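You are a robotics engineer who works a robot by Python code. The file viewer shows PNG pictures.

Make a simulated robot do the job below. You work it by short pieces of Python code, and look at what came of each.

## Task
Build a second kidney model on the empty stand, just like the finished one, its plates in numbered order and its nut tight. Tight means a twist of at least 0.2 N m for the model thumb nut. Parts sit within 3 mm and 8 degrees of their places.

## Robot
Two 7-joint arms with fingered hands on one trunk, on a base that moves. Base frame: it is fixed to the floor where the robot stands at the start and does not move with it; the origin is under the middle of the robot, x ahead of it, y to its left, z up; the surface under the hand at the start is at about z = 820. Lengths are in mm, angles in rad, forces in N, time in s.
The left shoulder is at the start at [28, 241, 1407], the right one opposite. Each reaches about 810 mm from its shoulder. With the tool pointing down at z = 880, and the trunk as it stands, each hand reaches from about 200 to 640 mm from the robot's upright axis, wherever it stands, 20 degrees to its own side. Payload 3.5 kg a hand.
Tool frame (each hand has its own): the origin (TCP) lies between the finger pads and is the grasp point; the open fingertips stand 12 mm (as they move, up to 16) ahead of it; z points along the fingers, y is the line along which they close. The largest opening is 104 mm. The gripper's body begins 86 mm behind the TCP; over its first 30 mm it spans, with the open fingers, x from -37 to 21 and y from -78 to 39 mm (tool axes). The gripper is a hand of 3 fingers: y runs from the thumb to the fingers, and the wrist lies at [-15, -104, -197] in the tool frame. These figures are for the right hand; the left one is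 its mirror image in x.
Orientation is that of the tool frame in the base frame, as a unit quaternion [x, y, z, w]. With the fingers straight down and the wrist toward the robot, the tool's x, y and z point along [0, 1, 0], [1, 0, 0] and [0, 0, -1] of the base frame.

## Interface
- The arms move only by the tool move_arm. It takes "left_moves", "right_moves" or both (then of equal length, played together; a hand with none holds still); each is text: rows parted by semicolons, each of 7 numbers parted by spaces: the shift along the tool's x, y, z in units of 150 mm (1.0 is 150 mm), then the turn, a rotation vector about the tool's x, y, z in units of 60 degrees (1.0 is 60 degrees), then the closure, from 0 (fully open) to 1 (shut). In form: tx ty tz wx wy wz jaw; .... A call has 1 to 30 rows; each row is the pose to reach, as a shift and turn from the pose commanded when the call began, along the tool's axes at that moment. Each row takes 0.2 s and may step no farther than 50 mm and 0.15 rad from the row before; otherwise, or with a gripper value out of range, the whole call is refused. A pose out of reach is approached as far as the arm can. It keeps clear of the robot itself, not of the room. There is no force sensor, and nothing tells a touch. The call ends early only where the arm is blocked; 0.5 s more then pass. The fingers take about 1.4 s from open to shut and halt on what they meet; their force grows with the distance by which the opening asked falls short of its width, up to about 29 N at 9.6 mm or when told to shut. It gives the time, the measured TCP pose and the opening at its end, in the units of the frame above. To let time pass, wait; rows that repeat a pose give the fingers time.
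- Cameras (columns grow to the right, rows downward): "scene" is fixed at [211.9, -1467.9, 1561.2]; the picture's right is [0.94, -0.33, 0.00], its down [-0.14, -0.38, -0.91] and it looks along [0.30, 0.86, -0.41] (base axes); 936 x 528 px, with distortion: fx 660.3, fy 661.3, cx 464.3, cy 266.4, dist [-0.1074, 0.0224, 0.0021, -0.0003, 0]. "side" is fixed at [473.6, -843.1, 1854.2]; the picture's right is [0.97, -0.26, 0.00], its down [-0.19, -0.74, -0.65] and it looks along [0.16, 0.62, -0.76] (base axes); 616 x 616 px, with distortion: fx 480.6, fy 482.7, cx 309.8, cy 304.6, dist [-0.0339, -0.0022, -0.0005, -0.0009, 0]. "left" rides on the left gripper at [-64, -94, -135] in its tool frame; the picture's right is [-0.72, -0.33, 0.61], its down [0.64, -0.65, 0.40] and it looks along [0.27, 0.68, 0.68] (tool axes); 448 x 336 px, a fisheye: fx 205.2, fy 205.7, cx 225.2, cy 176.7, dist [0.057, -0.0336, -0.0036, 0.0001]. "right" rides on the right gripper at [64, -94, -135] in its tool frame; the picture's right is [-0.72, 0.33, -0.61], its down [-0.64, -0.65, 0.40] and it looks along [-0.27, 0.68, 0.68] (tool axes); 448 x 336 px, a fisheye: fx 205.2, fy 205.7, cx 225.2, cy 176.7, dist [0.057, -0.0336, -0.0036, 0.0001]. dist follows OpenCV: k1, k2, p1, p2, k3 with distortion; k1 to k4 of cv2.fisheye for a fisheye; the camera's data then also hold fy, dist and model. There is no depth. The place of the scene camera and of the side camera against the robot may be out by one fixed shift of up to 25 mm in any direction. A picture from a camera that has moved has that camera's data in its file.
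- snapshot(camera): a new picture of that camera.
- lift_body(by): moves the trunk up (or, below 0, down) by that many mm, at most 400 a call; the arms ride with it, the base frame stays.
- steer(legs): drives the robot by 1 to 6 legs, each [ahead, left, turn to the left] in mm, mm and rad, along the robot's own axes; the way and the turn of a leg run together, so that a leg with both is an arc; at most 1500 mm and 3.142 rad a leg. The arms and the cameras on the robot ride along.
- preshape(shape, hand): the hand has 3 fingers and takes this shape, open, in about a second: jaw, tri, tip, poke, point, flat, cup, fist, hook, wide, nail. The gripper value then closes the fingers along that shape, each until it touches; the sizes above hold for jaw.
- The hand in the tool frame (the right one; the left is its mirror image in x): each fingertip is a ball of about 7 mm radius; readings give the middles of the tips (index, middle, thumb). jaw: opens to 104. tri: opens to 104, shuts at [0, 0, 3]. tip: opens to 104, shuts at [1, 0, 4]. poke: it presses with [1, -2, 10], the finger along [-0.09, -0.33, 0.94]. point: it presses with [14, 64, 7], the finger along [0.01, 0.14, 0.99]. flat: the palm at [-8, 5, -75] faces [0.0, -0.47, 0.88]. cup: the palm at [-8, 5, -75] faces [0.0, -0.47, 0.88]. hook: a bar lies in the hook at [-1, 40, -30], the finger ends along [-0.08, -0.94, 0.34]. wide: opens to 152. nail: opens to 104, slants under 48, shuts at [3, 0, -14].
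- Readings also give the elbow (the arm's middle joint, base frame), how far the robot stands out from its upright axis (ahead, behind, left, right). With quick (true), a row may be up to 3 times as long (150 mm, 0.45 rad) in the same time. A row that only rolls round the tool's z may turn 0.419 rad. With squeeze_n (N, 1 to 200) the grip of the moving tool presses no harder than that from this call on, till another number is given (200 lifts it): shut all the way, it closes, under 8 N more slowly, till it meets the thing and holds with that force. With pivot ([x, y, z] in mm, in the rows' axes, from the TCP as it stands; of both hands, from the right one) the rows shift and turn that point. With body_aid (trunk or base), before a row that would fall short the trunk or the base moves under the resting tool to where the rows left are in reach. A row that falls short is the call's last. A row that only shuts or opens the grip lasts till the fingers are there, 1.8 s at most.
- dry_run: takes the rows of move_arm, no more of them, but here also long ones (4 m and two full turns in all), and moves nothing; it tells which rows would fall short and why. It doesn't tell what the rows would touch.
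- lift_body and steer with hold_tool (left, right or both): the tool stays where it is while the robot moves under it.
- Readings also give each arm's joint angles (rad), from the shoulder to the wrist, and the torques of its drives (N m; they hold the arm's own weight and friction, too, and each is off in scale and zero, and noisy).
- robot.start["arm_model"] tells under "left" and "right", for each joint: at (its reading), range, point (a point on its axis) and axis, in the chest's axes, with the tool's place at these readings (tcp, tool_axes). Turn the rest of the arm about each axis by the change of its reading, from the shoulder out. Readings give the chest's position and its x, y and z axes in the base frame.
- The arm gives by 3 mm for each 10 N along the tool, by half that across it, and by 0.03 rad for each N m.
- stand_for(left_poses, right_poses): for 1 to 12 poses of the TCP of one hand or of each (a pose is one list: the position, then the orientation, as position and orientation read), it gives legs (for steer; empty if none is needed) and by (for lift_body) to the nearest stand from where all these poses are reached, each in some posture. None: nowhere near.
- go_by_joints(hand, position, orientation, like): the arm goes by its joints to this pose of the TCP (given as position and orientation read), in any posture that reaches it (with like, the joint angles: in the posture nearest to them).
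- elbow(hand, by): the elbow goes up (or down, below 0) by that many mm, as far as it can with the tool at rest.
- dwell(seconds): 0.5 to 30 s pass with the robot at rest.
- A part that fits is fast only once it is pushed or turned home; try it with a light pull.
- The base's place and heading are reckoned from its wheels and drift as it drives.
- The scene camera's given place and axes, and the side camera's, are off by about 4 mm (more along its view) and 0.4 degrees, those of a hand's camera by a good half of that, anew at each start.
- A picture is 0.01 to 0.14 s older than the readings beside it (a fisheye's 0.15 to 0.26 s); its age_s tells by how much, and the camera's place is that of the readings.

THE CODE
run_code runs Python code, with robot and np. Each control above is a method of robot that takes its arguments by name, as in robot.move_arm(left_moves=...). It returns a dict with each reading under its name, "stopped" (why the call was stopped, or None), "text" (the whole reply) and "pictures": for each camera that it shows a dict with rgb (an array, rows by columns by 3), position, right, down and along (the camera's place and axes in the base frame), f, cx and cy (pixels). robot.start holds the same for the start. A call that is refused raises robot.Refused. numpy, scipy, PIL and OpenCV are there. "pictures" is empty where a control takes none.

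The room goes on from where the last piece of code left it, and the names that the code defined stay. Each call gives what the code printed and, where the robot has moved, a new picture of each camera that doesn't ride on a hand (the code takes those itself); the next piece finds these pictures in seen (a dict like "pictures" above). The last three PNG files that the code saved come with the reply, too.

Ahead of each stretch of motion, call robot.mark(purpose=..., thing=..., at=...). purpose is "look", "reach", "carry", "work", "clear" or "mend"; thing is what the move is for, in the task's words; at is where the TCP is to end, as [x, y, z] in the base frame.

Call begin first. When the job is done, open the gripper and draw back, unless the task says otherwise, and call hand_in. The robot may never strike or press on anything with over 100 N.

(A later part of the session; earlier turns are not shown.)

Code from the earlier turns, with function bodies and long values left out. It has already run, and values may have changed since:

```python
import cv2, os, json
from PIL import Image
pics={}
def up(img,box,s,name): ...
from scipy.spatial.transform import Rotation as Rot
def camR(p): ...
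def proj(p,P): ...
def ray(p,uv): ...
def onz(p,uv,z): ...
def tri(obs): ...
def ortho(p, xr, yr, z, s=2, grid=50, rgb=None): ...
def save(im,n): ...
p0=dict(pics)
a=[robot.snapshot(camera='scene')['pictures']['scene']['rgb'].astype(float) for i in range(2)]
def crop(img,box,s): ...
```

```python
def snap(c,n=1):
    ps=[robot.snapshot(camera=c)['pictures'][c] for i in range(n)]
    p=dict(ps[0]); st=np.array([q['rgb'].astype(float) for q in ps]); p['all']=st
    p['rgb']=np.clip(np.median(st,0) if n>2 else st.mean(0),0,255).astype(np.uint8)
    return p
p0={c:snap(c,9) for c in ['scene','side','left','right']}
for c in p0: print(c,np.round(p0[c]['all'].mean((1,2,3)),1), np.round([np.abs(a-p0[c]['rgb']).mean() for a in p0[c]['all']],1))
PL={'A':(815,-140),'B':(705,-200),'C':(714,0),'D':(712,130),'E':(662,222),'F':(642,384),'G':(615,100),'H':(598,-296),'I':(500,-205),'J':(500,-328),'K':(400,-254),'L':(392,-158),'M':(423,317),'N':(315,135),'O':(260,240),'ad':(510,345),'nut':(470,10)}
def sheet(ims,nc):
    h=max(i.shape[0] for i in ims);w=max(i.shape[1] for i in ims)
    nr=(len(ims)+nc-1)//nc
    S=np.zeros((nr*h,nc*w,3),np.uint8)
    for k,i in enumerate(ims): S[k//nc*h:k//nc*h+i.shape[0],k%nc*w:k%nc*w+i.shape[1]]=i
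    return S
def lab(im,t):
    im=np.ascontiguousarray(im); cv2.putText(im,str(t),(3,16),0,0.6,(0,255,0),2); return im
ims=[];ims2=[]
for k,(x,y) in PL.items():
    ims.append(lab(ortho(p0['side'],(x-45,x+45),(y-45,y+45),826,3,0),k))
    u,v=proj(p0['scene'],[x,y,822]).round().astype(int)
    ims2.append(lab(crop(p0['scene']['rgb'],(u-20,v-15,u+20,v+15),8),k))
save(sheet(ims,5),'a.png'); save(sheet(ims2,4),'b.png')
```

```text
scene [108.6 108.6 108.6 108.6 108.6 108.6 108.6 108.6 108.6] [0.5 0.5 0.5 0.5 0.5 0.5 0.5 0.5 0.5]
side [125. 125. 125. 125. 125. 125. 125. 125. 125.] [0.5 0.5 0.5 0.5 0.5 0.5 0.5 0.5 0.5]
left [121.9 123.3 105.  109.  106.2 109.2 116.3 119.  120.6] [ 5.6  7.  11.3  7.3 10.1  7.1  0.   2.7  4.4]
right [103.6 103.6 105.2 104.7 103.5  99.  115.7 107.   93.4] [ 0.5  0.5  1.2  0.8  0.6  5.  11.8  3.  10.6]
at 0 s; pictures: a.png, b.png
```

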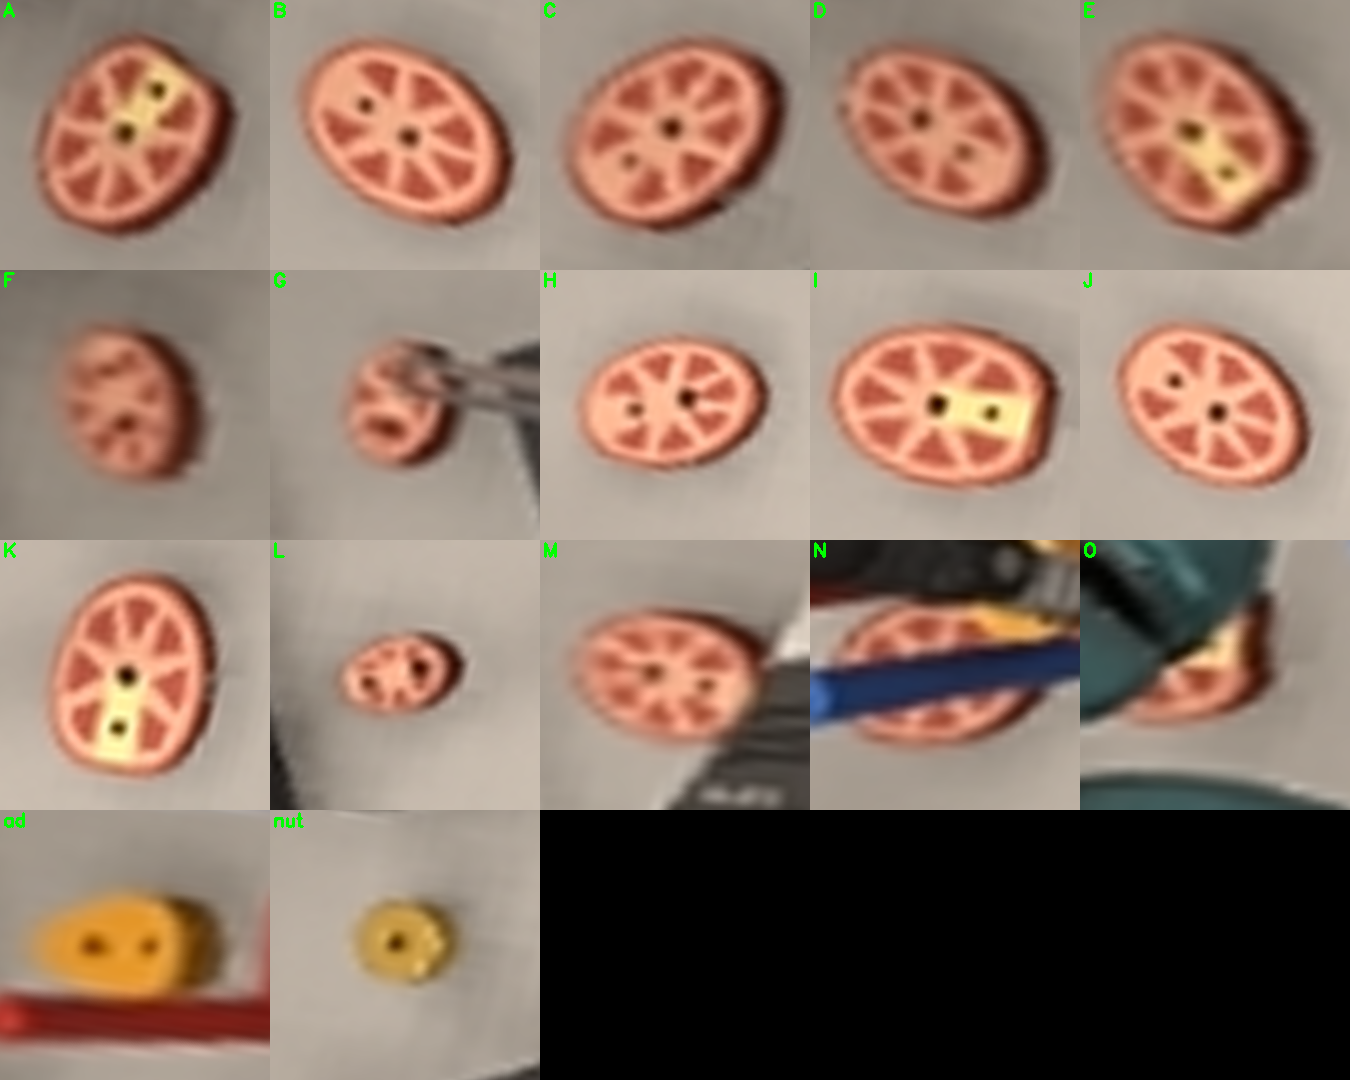

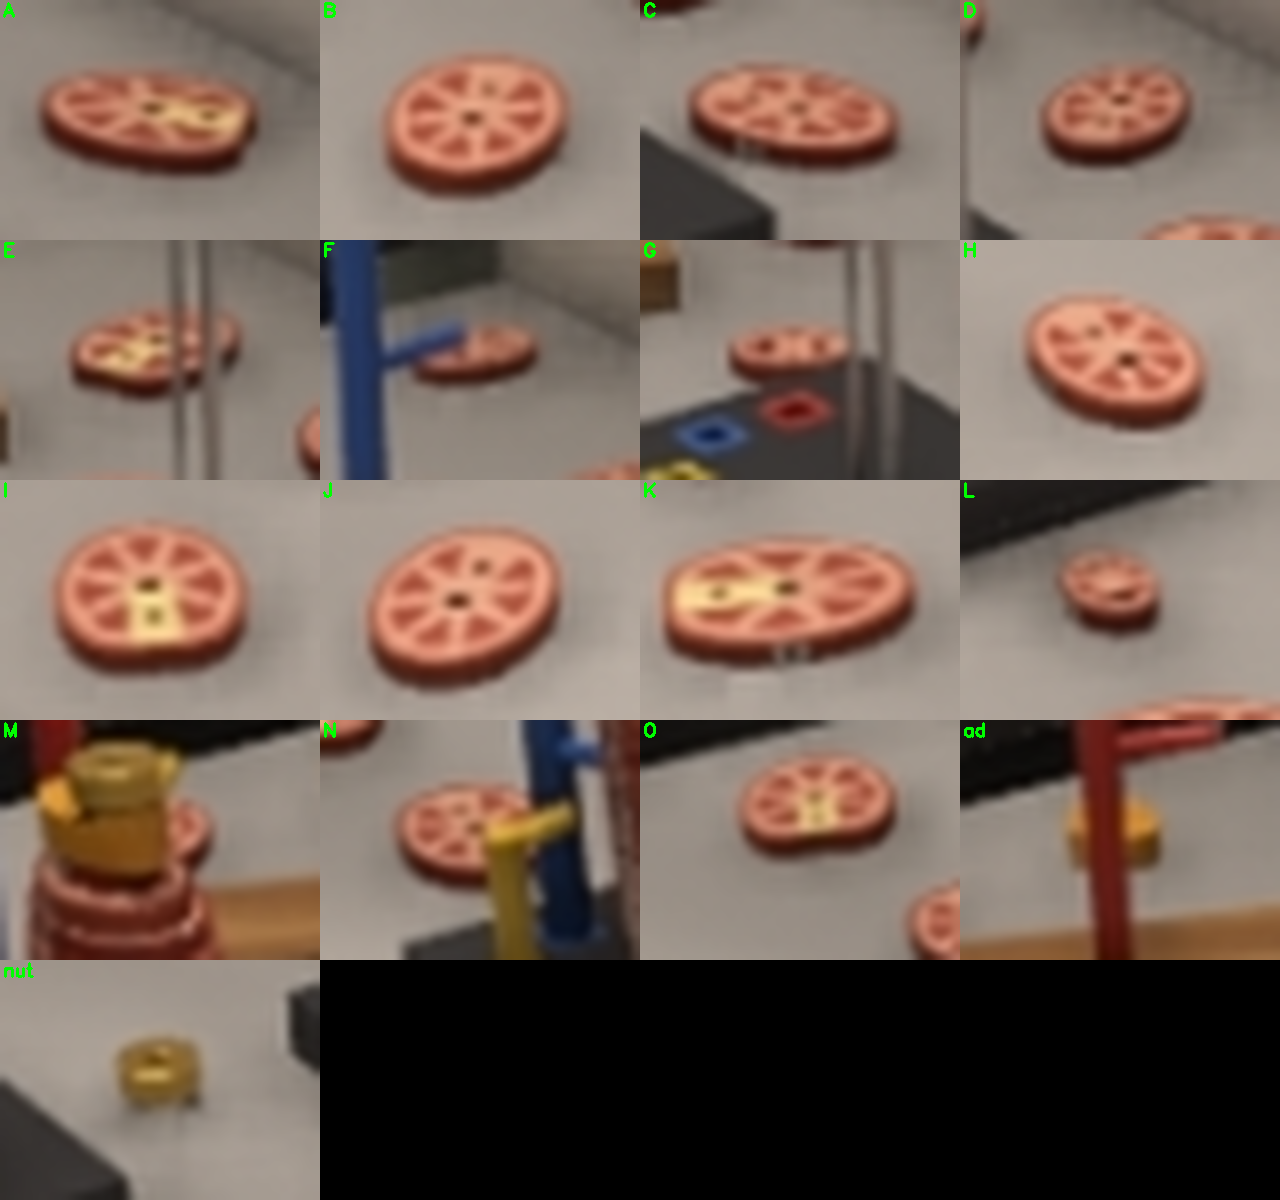

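```python
S,Sd,Rr,Ll=p0['scene'],p0['side'],p0['right'],p0['left']
def c7(u,v): return (280+(u+.5)/7-.5,195+(v+.5)/7-.5)
def b4(u,v): return (120+(u+.5)/4-.5,190+(v+.5)/4-.5)
def r5(u,v): return ((u+.5)/5-.5,40+(v+.5)/5-.5)
for n,o in {'strut foot':[(S,(268,468)),(Sd,(164.5,411))],
 'rod top':[(S,c7(991,266)),(Sd,b4(634,366))],
 'pin top':[(S,c7(962,284)),(Sd,b4(627,381))],
 'rod foot':[(S,c7(1002,690)),(Sd,b4(650,535))],
 'pin foot':[(S,c7(976,674)),(Sd,b4(637,517))],
 'yellow sock':[(S,c7(818,659)),(Sd,b4(555,501))],
 'blue sock':[(S,c7(847,618)),(Sd,b4(573,464))],
 'red sock':[(S,c7(919,597)),(Sd,b4(612,445))],
 'blue top':[(S,c7(698,84)),(Sd,b4(496,134))],
 'red top':[(S,c7(505,104)),(Sd,b4(388,150))],
 'blue foot':[(S,c7(714,442)),(Sd,b4(515,288))],
 's blue top':[(S,c7(158,305)),(Sd,b4(182,375))],
 'table corner':[(S,(225,269)),(Sd,b4(0,400))],
 'stand FR':[(S,c7(950,812)),(Sd,b4(615,630))],
 'stand FL':[(S,c7(710,632)),(Sd,b4(500,472))],
 'stand BR':[(S,c7(1229,708)),(Sd,b4(768,555))],
 }.items(): print(n,*tri(o))
save(crop(S['rgb'],(0,0,340,528),2.4),'a.png'); save(crop(Sd['rgb'],(0,80,300,530),2.8),'b.png')
AM=robot.start['arm_model']
def fk(h,q,full=False):
    m=AM[h];R=np.eye(3);t=np.zeros(3);pts=[];ax=[]
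    for i in range(7):
        a=np.array(m['axis'][i]);a=a/np.linalg.norm(a);p=np.array(m['point'][i])
        pts.append(R@p+t);ax.append(R@a)
        Ri=Rot.from_rotvec(a*(q[i]-m['at'][i])).as_matrix()
        t=t+R@(p-Ri@p);R=R@Ri
    P=R@np.array(m['tcp'])+t; T=R@np.array(m['tool_axes']).T
    return (P,T,np.array(pts),np.array(ax)) if full else (P,T)
for q4 in [0.035,0.3,0.6]:
    q=list(AM['right']['at']);q[3]=q4;P,T,pts,ax=fk('right',q,True);print(q4,np.linalg.norm(pts[5]-pts[1]))
def Rdown(psi,roll=0,pitch=0):
    a=np.radians(psi); y=np.array([np.cos(a),np.sin(a),0]); z=np.array([0,0,-1.]); x=np.cross(y,z)
    R=np.array([x,y,z]).T
    return R@Rot.from_euler('y',roll,degrees=True).as_matrix()@Rot.from_euler('x',pitch,degrees=True).as_matrix()
def pose(P,R): return [float(v) for v in P]+[float(v) for v in Rot.from_matrix(R).as_quat()]
for P,psi in [((810,-158,826),-37),((810,-158,826),53),((700,-218,826),55),((700,-218,826),-35)]:
    r=robot.stand_for(right_poses=[pose(P,Rdown(psi))]); print(P,psi,r['text'] if 'text' in r else r)
```

```text
strut foot [172.3197091   87.50891491 287.23840076] [array([1.4, 0.3]), array([-1.1, -0.1])]
rod top [602.70825078 -51.33637067 996.88658143] [array([-0., -0.]), array([0., 0.])]
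pin top [593.69221768 -57.82158271 993.45803328] [array([1.2, 0.2]), array([-1.2, -0.2])]
rod foot [602.23734112 -58.38350334 839.75770905] [array([0.7, 0.1]), array([-0.6, -0.1])]
pin foot [597.54401696 -40.27315168 838.43644249] [array([0.6, 0.1]), array([-0.5, -0.1])]
yellow sock [546.44281996 -14.35288301 840.66737948] [array([0.6, 0.1]), array([-0.5, -0.1])]
blue sock [564.50038463  14.21429638 841.17353067] [array([0.6, 0.1]), array([-0.5, -0.1])]
red sock [594.27681469  24.90608489 840.23858342] [array([0.5, 0.1]), array([-0.5, -0.1])]
blue top [557.22797473 193.95936858 988.29606176] [array([0.5, 0.1]), array([-0.5, -0.1])]
red top [482.96600433 197.00474177 987.92284965] [array([0.5, 0.1]), array([-0.5, -0.1])]
blue foot [556.30217055 196.20570762 838.15523317] [array([0.4, 0.1]), array([-0.4, -0.1])]
s blue top [332.46386006  17.21086969 992.54952134] [array([0.9, 0.3]), array([-0.9, -0.2])]
table corner [164.3467868  158.89919885 871.07781539] [array([10.2,  2.8]), array([-9.9, -1.6])]
stand FR [ 565.05292993 -120.48755323  828.84000795] [array([0.5, 0.1]), array([-0.4, -0.1])]
stand FL [514.83375723  20.30237761 840.69720027] [array([0.5, 0.1]), array([-0.5, -0.1])]
stand BR [674.90535289 -92.59673965 836.83247208] [array([0.6, 0. ]), array([-0.6, -0.1])]
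0.035 580.9355880834959
0.3 582.0965117513927
0.6 571.1216082929317
(810, -158, 826) -37 legs: [[75.0, -75.0, 0.0], [0.0, 0.0, 0.524]]
by: -300.0
(810, -158, 826) 53 legs: [[150.0, -150.0, 0.0], [0.0, 0.0, 0.524]]
by: -200.0
(700, -218, 826) 55 legs: [[75.0, -75.0, 0.0], [0.0, 0.0, 0.262]]
by: -300.0
(700, -218, 826) -35 legs: []
by: -400.0
at 0 s; pictures: scene, side, a.png, b.png
```

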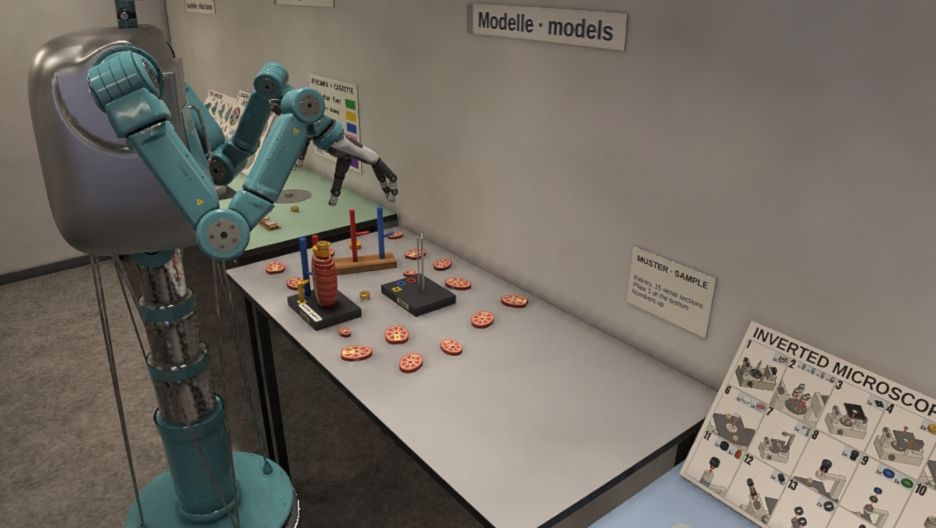

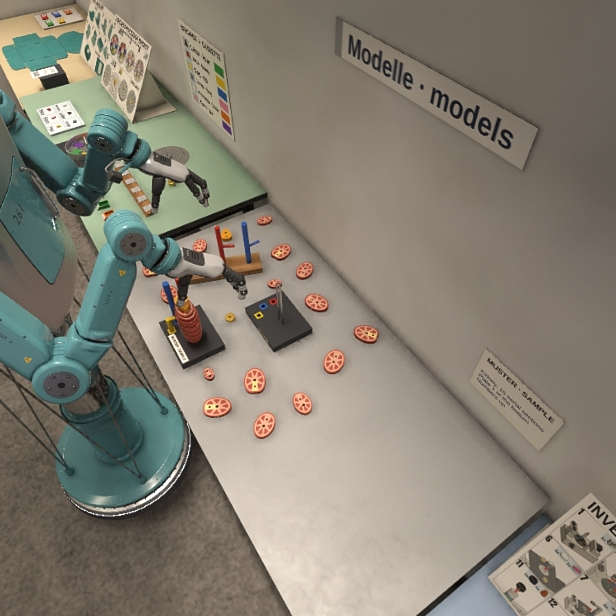

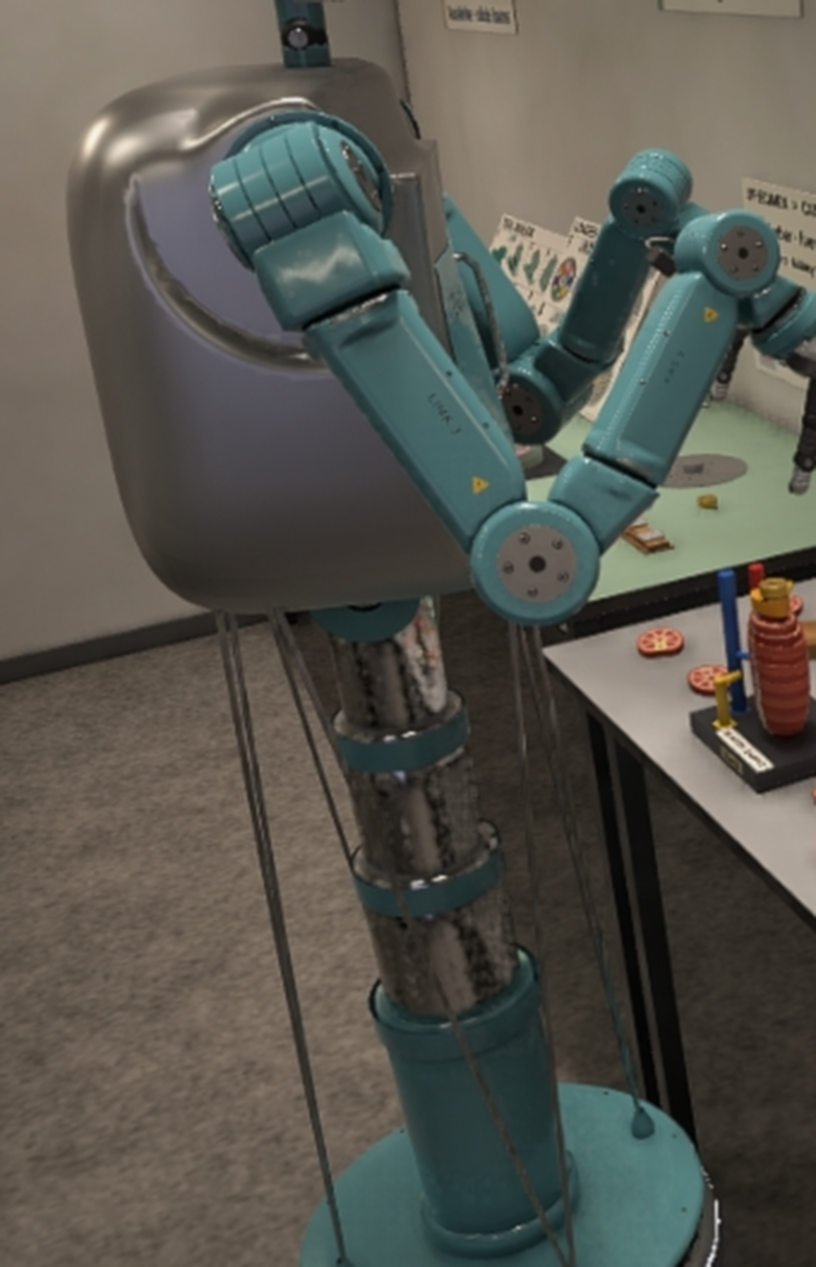

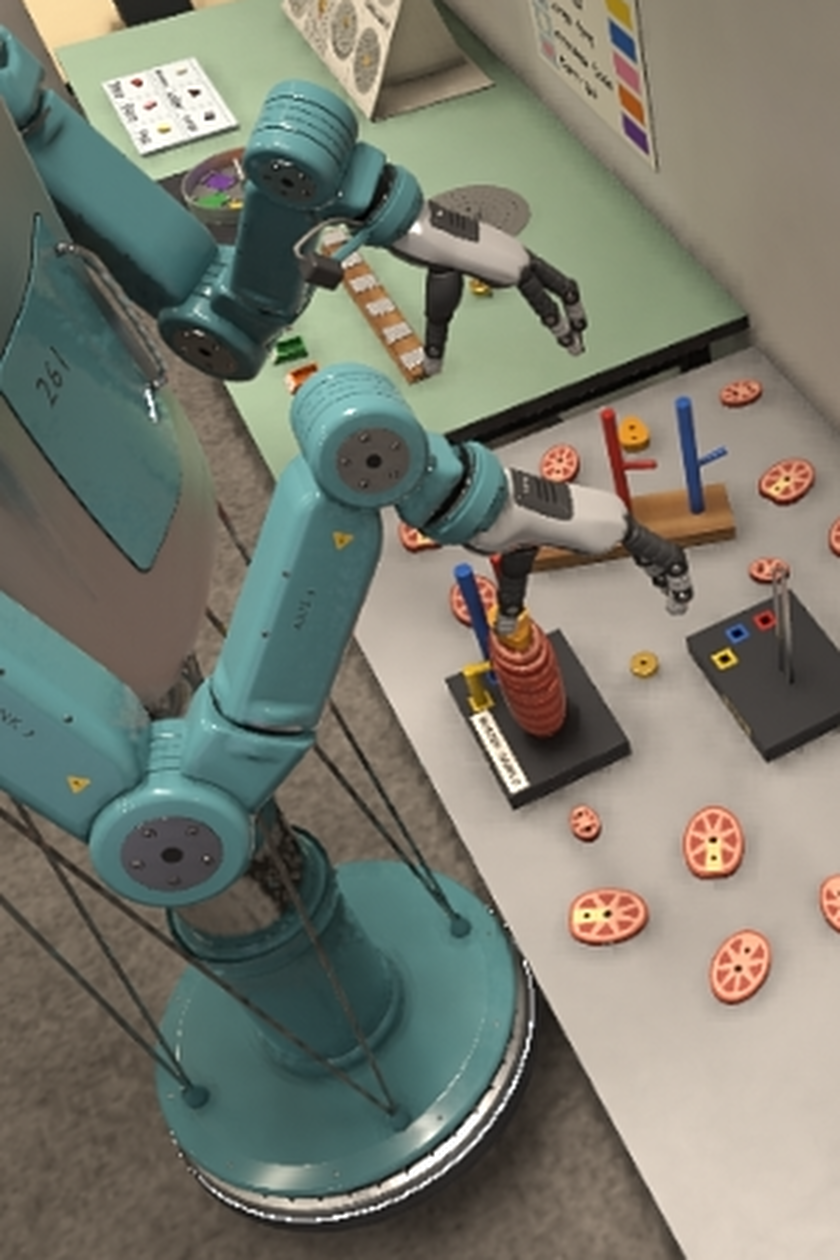

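```python
import time
from scipy.optimize import least_squares
from scipy import ndimage as ndi
def darkspot(p,uv,r=2.5,ch=0,sig=0.8):
    # subpixel centre of a dark spot near uv
    im=p['rgb'][...,ch].astype(float)
    u,v=uv;R=int(r+6);u0,v0=int(round(u))-R,int(round(v))-R
    if u0<0 or v0<0 or u0+2*R+1>im.shape[1] or v0+2*R+1>im.shape[0]: return None,0
    w=im[v0:v0+2*R+1,u0:u0+2*R+1]
    w=cv2.resize(w,None,fx=10,fy=10,interpolation=cv2.INTER_CUBIC)
    g=ndi.gaussian_filter(w,sig*10)-ndi.gaussian_filter(w,sig*25)
    yy,xx=np.mgrid[:w.shape[0],:w.shape[1]]; U=u0+(xx+.5)/10-.5;V=v0+(yy+.5)/10-.5
    g=np.where(np.hypot(U-u,V-v)<=r,g,1e9);i=np.unravel_index(g.argmin(),g.shape)
    return np.array([U[i],V[i]]),-g[i]
# main-hole and pin-hole seeds from the side ortho sheet
sheetpx={'A':((125,132),(157,90)),'B':((409,136),(365,105)),'C':((672,127),(630,161)),'D':((920,118),(963,152)),'E':((1191,130),(1227,172)),'F':((124,421),(104,370)),'H':((687,397),(635,409)),'I':((937,404),(991,413)),'J':((1217,412),(1174,381)),'K':((126,675),(118,727)),'L':((419,668),(369,684)),'M':((653,672),(706,684)),'G':((386,427),(400,375))}
seed={}
for k,(m,pn) in sheetpx.items():
    x,y=PL[k]
    f=lambda q:np.array([x+45-(q[1]%270)/3,y+45-(q[0]%270)/3,826.])
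    seed[k]=f(m);seed[k+'p']=f(pn)
seed.update({'ys':np.array([546.4,-14.4,840.7]),'bs':np.array([564.5,14.2,841.2]),'rs':np.array([594.3,24.9,840.2]),'nut':np.array([469.3,10.4,830.5])})
OBS=[]
vis={'side':'A B C D E F H I J K M Ap Bp Hp Ip Jp Kp ys bs rs nut','scene':'A B C D H I J K Ap Jp Kp Ip ys bs rs nut','right':'B D E H I K Ip Kp Hp Jp ys bs rs nut','left':'B C D E I J K M Ip Kp ys bs rs nut'}
ims=[]
for c in vis:
    for k in vis[c].split():
        P=seed[k]+(np.array([-5,-19,0]) if c in('left','right') else 0)
        uv=proj(p0[c],P); ch={'bs':2}.get(k,0)
        q,s=darkspot(p0[c],uv,r=2.5 if c!='scene' else 2.0,ch=ch,sig=0.8 if k not in('ys','bs','rs') else 1.2)
        OBS.append([c,k,q]); 
        u,v=np.round(q).astype(int); im=crop(p0[c]['rgb'],(u-8,v-8,u+8,v+8),7).copy()
        cv2.drawMarker(im,(int((q[0]-u+8.5)*7),int((q[1]-v+8.5)*7)),(0,255,0),0,8); ims.append(lab(im,c[:2]+k))
save(sheet(ims,12),'a.png')
```

```text
at 0 s; pictures: a.png
```

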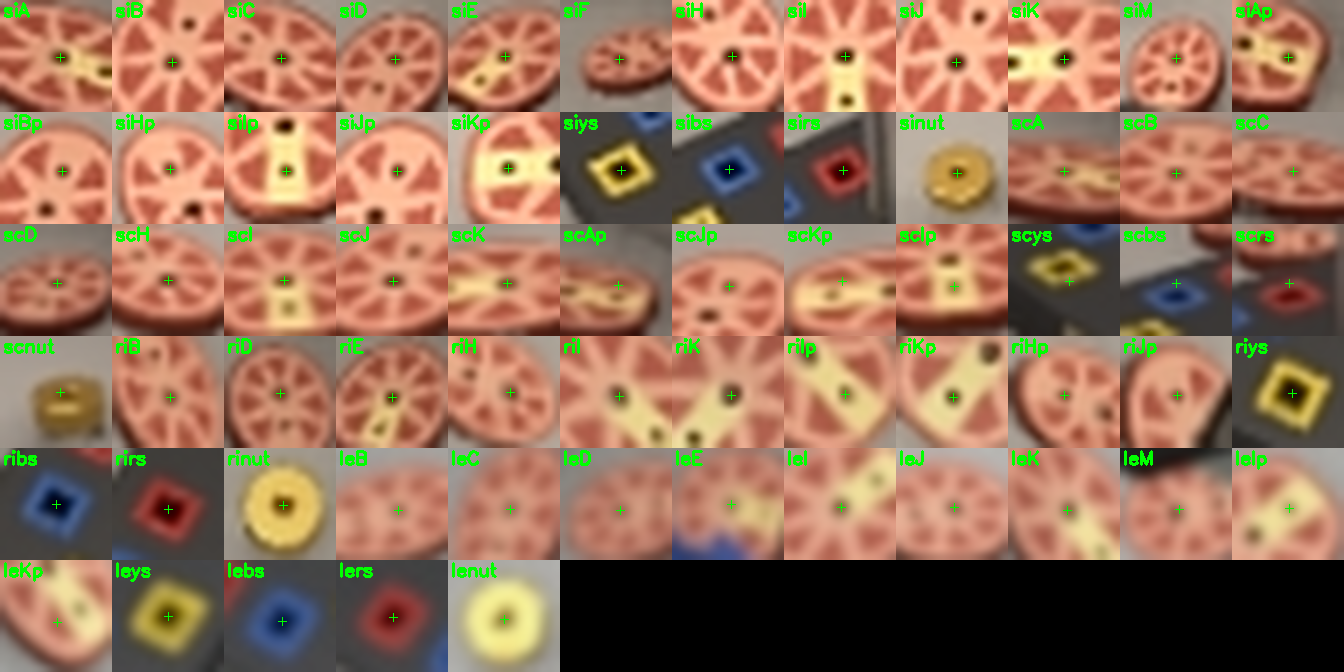

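```python
def adj(p,d):
    # d: shift (camera axes for hand cameras, base axes otherwise), rotation vector in camera axes
    q=dict(p);R=camR(p)
    q['position']=np.asarray(p['position'])+(R.T@d[:3] if p['model']=='fisheye' else d[:3])
    R2=Rot.from_rotvec(d[3:6]).as_matrix().T@R
    q['right'],q['down'],q['along']=R2
    return q
cams=['scene','side','left','right']
def runBA(OBS,seed):
    names=sorted(set(o[1] for o in OBS if sum(1 for u in OBS if u[1]==o[1])>1))
    def unpack(x):
        C={c:x[3+6*i:9+6*i].copy() for i,c in enumerate(cams)}
        for c in('scene','side'): C[c][:3]+=x[:3]
        return C,{n:x[28+3*i:31+3*i] for i,n in enumerate(names)}
    def res(x):
        C,P=unpack(x);pp={c:adj(p0[c],C[c]) for c in cams};r=[]
        for c,k,q in OBS:
            if k in P: r+=list((proj(pp[c],P[k])-q)/0.25)
        r+=list(x[:3]/15)
        for i,c in enumerate(cams):
            s=1 if i<2 else .55
            r+=list(x[3+6*i:6+6*i]/(2.5*s))+list(x[6+6*i:9+6*i]/(0.004*s))
        for n in names:
            if n[0].isupper(): r.append((P[n][2]-x[27])/0.2)
        return np.array(r)
    x0=np.concatenate([[-5,-19,0],np.zeros(24),[826]]+[seed[n]+[-5,-19,0] for n in names])
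    s=least_squares(res,x0,loss='soft_l1',x_scale='jac');C,P=unpack(s.x)
    return C,P,s.x[27]
C0,P0,zt=runBA(OBS,seed)
for it in range(2):
    O2=[]
    for c,k,q in OBS:
        if k in P0:
            uv=proj(adj(p0[c],C0[c]),P0[k]); q,s=darkspot(p0[c],uv,r=1.3,ch={'bs':2}.get(k,0),sig=0.6 if k not in('ys','bs','rs') else 1.0)
            if np.linalg.norm(q-uv)<1.15: O2.append([c,k,q])
    C0,P0,zt=runBA(O2,seed)
print(zt,len(O2),len(OBS))
for c in cams: print(c,np.round(C0[c][:3],1),np.round(np.degrees(C0[c][3:]),2))
for k in P0: print(k,np.round(P0[k],1),[ (c[:2],np.round(proj(adj(p0[c],C0[c]),P0[k])-q,1).tolist()) for c,kk,q in O2 if kk==k])
pc={c:adj(p0[c],C0[c]) for c in cams}
save(ortho(pc['side'],(100,900),(-550,520),zt-8,1.3),'a.png')
save(ortho(pc['scene'],(100,900),(-550,520),zt-8,1.3),'b.png')
```

```text
Traceback (most recent call last):
  File "code7", line 36, in <module>
    if np.linalg.norm(q-uv)<1.15: O2.append([c,k,q])
                      ~^~~
TypeError: unsupported operand type(s) for -: 'NoneType' and 'float'
at 0 s; pictures: none, as the robot has not moved
```

```python
for it in range(2):
    O2=[]
    for c,k,q in OBS:
        if k in P0:
            uv=proj(adj(p0[c],C0[c]),P0[k]); q,s=darkspot(p0[c],uv,r=1.3,ch={'bs':2}.get(k,0),sig=0.6 if k not in('ys','bs','rs') else 1.0)
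            if q is not None and np.linalg.norm(q-uv)<1.15: O2.append([c,k,q])
            elif q is None: print(c,k,uv,P0[k])
    C0,P0,zt=runBA(O2,seed)
print(zt,len(O2),len(OBS))
for c in cams: print(c,np.round(C0[c][:3],1),np.round(np.degrees(C0[c][3:]),2))
for k in P0: print(k,np.round(P0[k],1),[ (c[:2],np.round(proj(adj(p0[c],C0[c]),P0[k])-q,1).tolist()) for c,kk,q in O2 if kk==k])
pc={c:adj(p0[c],C0[c]) for c in cams}
save(ortho(pc['side'],(100,900),(-550,520),zt-8,1.3),'a.png')
save(ortho(pc['scene'],(100,900),(-550,520),zt-8,1.3),'b.png')
```

```text
left Kp [440.87629285 157.52468759] [ 372.92084646 -267.42859772  834.62603219]
left Kp [440.82816667 157.50508979] [ 373.02762235 -267.47536741  834.42786363]
834.3865463467781 60 65
scene [ -6.9 -18.7  12.1] [-0.1   0.07 -0.19]
side [ -8.5 -19.7  14. ] [-0.12  0.02  0.01]
left [ 0.1 -0.8  2.1] [-0.07  0.   -0.22]
right [-0.3  0.4 -2.4] [-0.05  0.    0.11]
A [ 808.6 -155.6  834.4] [('si', [0.0, -0.0]), ('sc', [-0.0, 0.0])]
Ap [ 823.2 -166.1  834.4] [('si', [0.1, -0.1]), ('sc', [-0.1, 0.3])]
B [ 696.7 -220.4  834.4] [('si', [0.0, 0.0]), ('sc', [-0.0, -0.2]), ('ri', [0.1, 0.0]), ('le', [0.1, 0.1])]
C [708.9 -17.3 834.4] [('si', [0.1, -0.0]), ('sc', [0.0, -0.1]), ('le', [0.1, 0.1])]
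D [709.7 119.5 834.4] [('si', [0.1, 0.0]), ('sc', [-0.1, -0.0]), ('ri', [0.1, -0.1]), ('le', [0.1, 0.1])]
E [655.8 211.6 834.4] [('si', [0.1, 0.1]), ('ri', [-0.0, 0.0]), ('le', [0.0, 0.1])]
H [ 592.2 -319.3  834.4] [('si', [-0.0, 0.1]), ('sc', [0.1, -0.1]), ('ri', [-0.0, 0.0])]
Hp [ 588.3 -302.   834.4] [('si', [-0.1, -0.0]), ('ri', [0.1, -0.0])]
I [ 491.7 -221.5  834.4] [('si', [0.0, 0.0]), ('sc', [0.0, -0.0]), ('ri', [-0.1, 0.2]), ('le', [-0.1, -0.1])]
Ip [ 488.7 -239.1  834.4] [('si', [-0.0, -0.1]), ('sc', [-0.1, 0.0]), ('ri', [0.1, 0.1]), ('le', [-0.1, -0.1])]
J [ 488.9 -348.1  834.4] [('si', [0.0, -0.0]), ('sc', [0.0, 0.0]), ('le', [0.0, -0.0])]
Jp [ 499.4 -333.7  834.3] [('si', [-0.0, -0.1]), ('sc', [0.0, -0.2]), ('ri', [0.1, 0.1])]
K [ 390.8 -270.9  834.4] [('si', [0.0, 0.2]), ('sc', [-0.1, 0.1]), ('ri', [-0.2, -0.1]), ('le', [-0.0, -0.0])]
Kp [ 373.  -267.5  834.4] [('si', [-0.1, 0.0]), ('sc', [0.0, 0.2]), ('ri', [-0.0, -0.1])]
M [414.7 306.7 834.4] [('si', [-0.1, 0.0]), ('le', [-0.0, -0.1])]
bs [557.1  -5.4 849.8] [('si', [-0.0, -0.0]), ('ri', [0.0, 0.0]), ('le', [-0.0, -0.0])]
nut [461.8  -9.6 839.2] [('si', [-0.0, -0.0]), ('sc', [0.3, -0.0]), ('ri', [-0.1, 0.1]), ('le', [0.1, -0.0])]
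rs [587.9   4.5 849.4] [('si', [-0.0, 0.1]), ('ri', [-0.0, -0.1]), ('le', [0.0, -0.0])]
ys [539.2 -34.  849.7] [('si', [-0.0, 0.0]), ('sc', [-0.0, 0.0]), ('ri', [-0.0, -0.0]), ('le', [-0.0, -0.0])]
at 0 s; pictures: a.png, b.png
```

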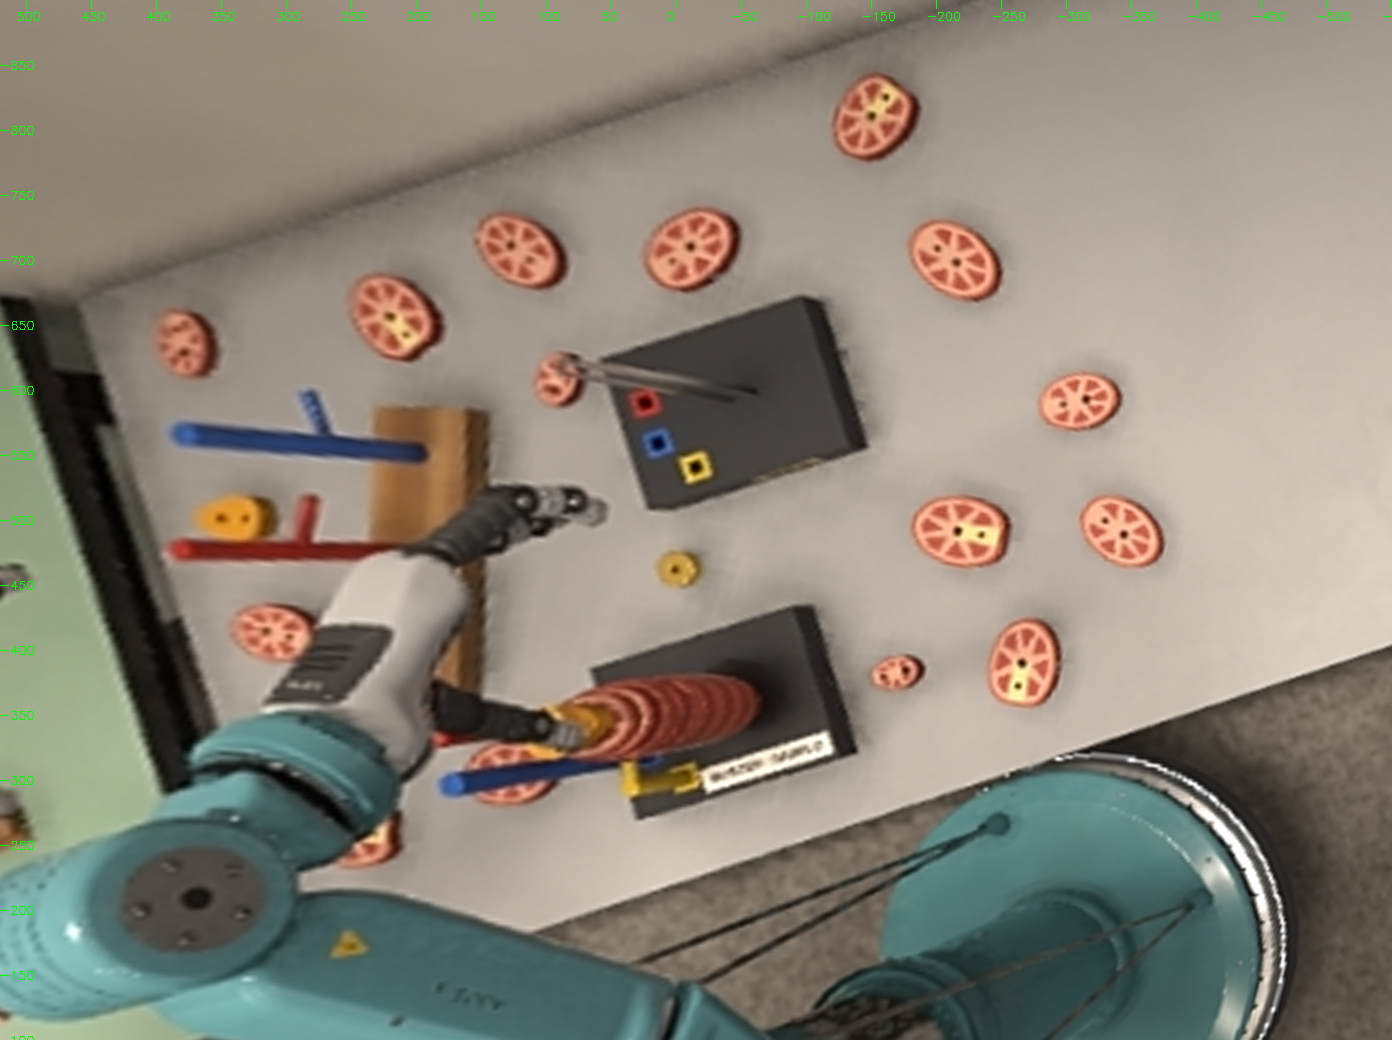

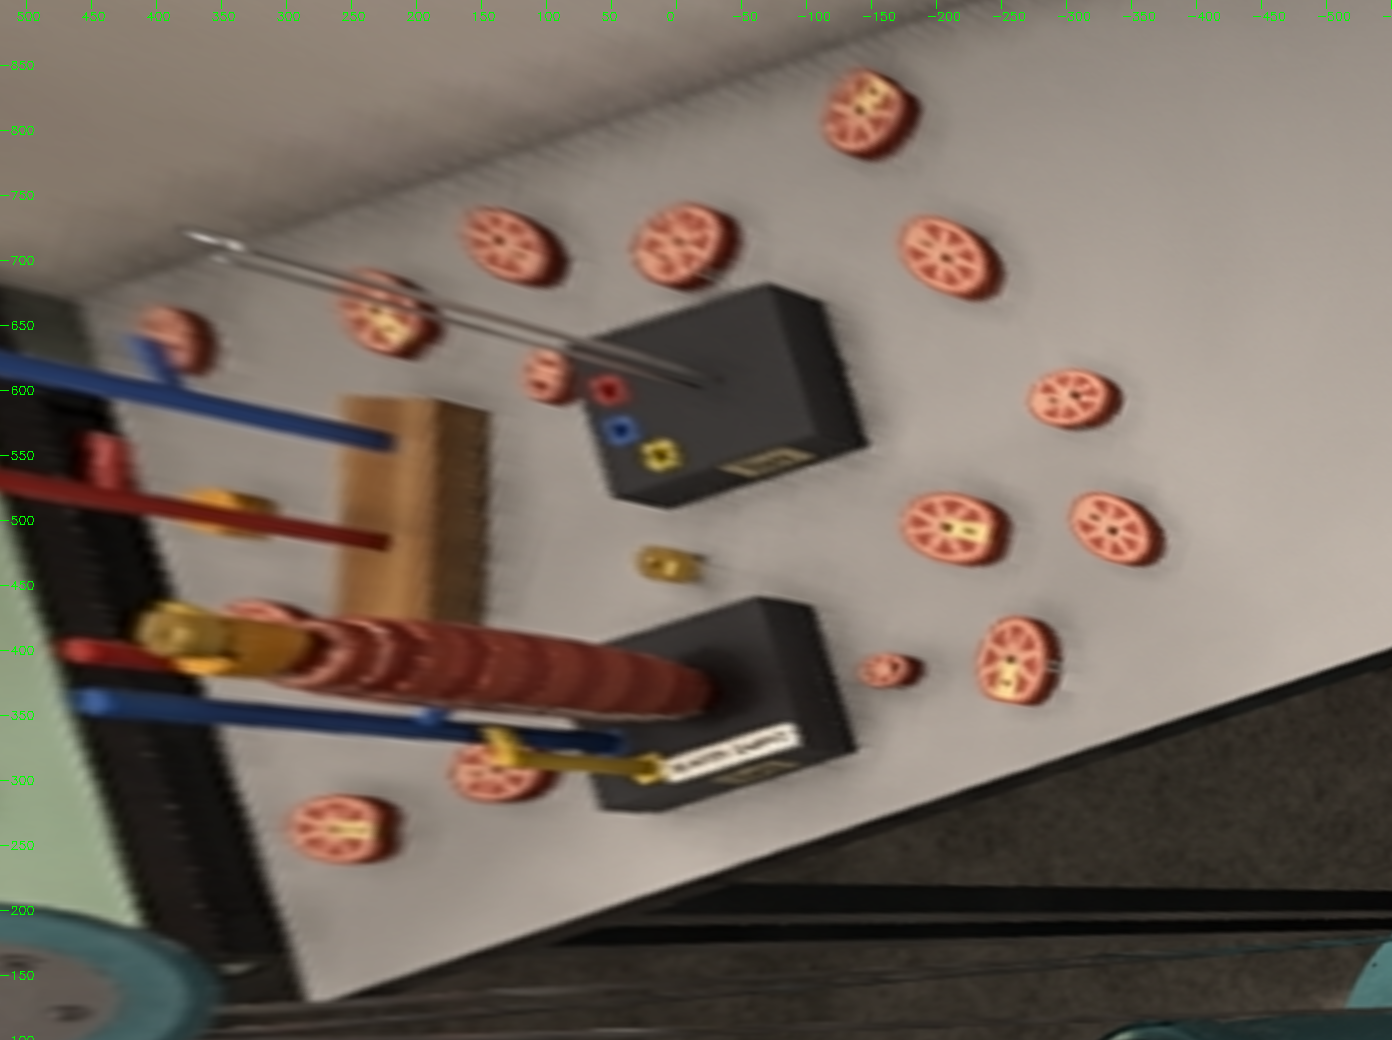

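```python
ZT=zt
def outline(par,t):
    # par: x,y,az(rad) of main hole, a,b, centre offset c along pin direction, notch depth nd
    x,y,az,a,b,c,nd=par
    u=c+a*np.cos(t); v=b*np.sin(t)
    tt=(t+np.pi)%(2*np.pi)-np.pi
    u=u-nd*np.exp(-(tt/0.55)**2)
    return np.stack([x+u*np.cos(az)-v*np.sin(az),y+u*np.sin(az)+v*np.cos(az)],-1)
def redness(rgb):
    f=rgb.astype(np.float32)+4; return (f[...,0]-f[...,1])/(f[...,0]+f[...,1])*1.0
seedp={'A':(808.6,-155.6,-36),'B':(696.7,-220.4,55),'C':(708.9,-17.3,129),'D':(709.7,119.5,-128),'E':(655.8,211.6,-139),'F':(629,374,21),'G':(601,88,-15),'H':(592.2,-319.3,103),'I':(491.7,-221.5,-99.7),'J':(488.9,-348.1,54),'K':(390.8,-270.9,169),'L':(385,-180,108),'M':(414.7,306.7,-103),'N':(303,121,98),'O':(262,237,-92)}
rowsim=[]
for k,(x,y,az) in seedp.items():
    ims=[]
    for c in cams:
        a=np.radians(az); s=3
        U,V=np.meshgrid(np.arange(-42,42,1/s),np.arange(33,-33,-1/s))
        P=np.stack([x+U*np.cos(a)-V*np.sin(a),y+U*np.sin(a)+V*np.cos(a),np.full_like(U,ZT)],-1)
        uv=proj(pc[c],P).astype(np.float32)
        ims.append(lab(cv2.remap(pc[c]['rgb'],uv[...,0],uv[...,1],cv2.INTER_LANCZOS4),k+' '+c))
    rowsim.append(np.hstack(ims))
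save(np.vstack(rowsim[:5]),'a.png');save(np.vstack(rowsim[5:10]),'b.png');save(np.vstack(rowsim[10:]),'c.png')
```

```text
at 0 s; pictures: a.png, b.png, c.png
```

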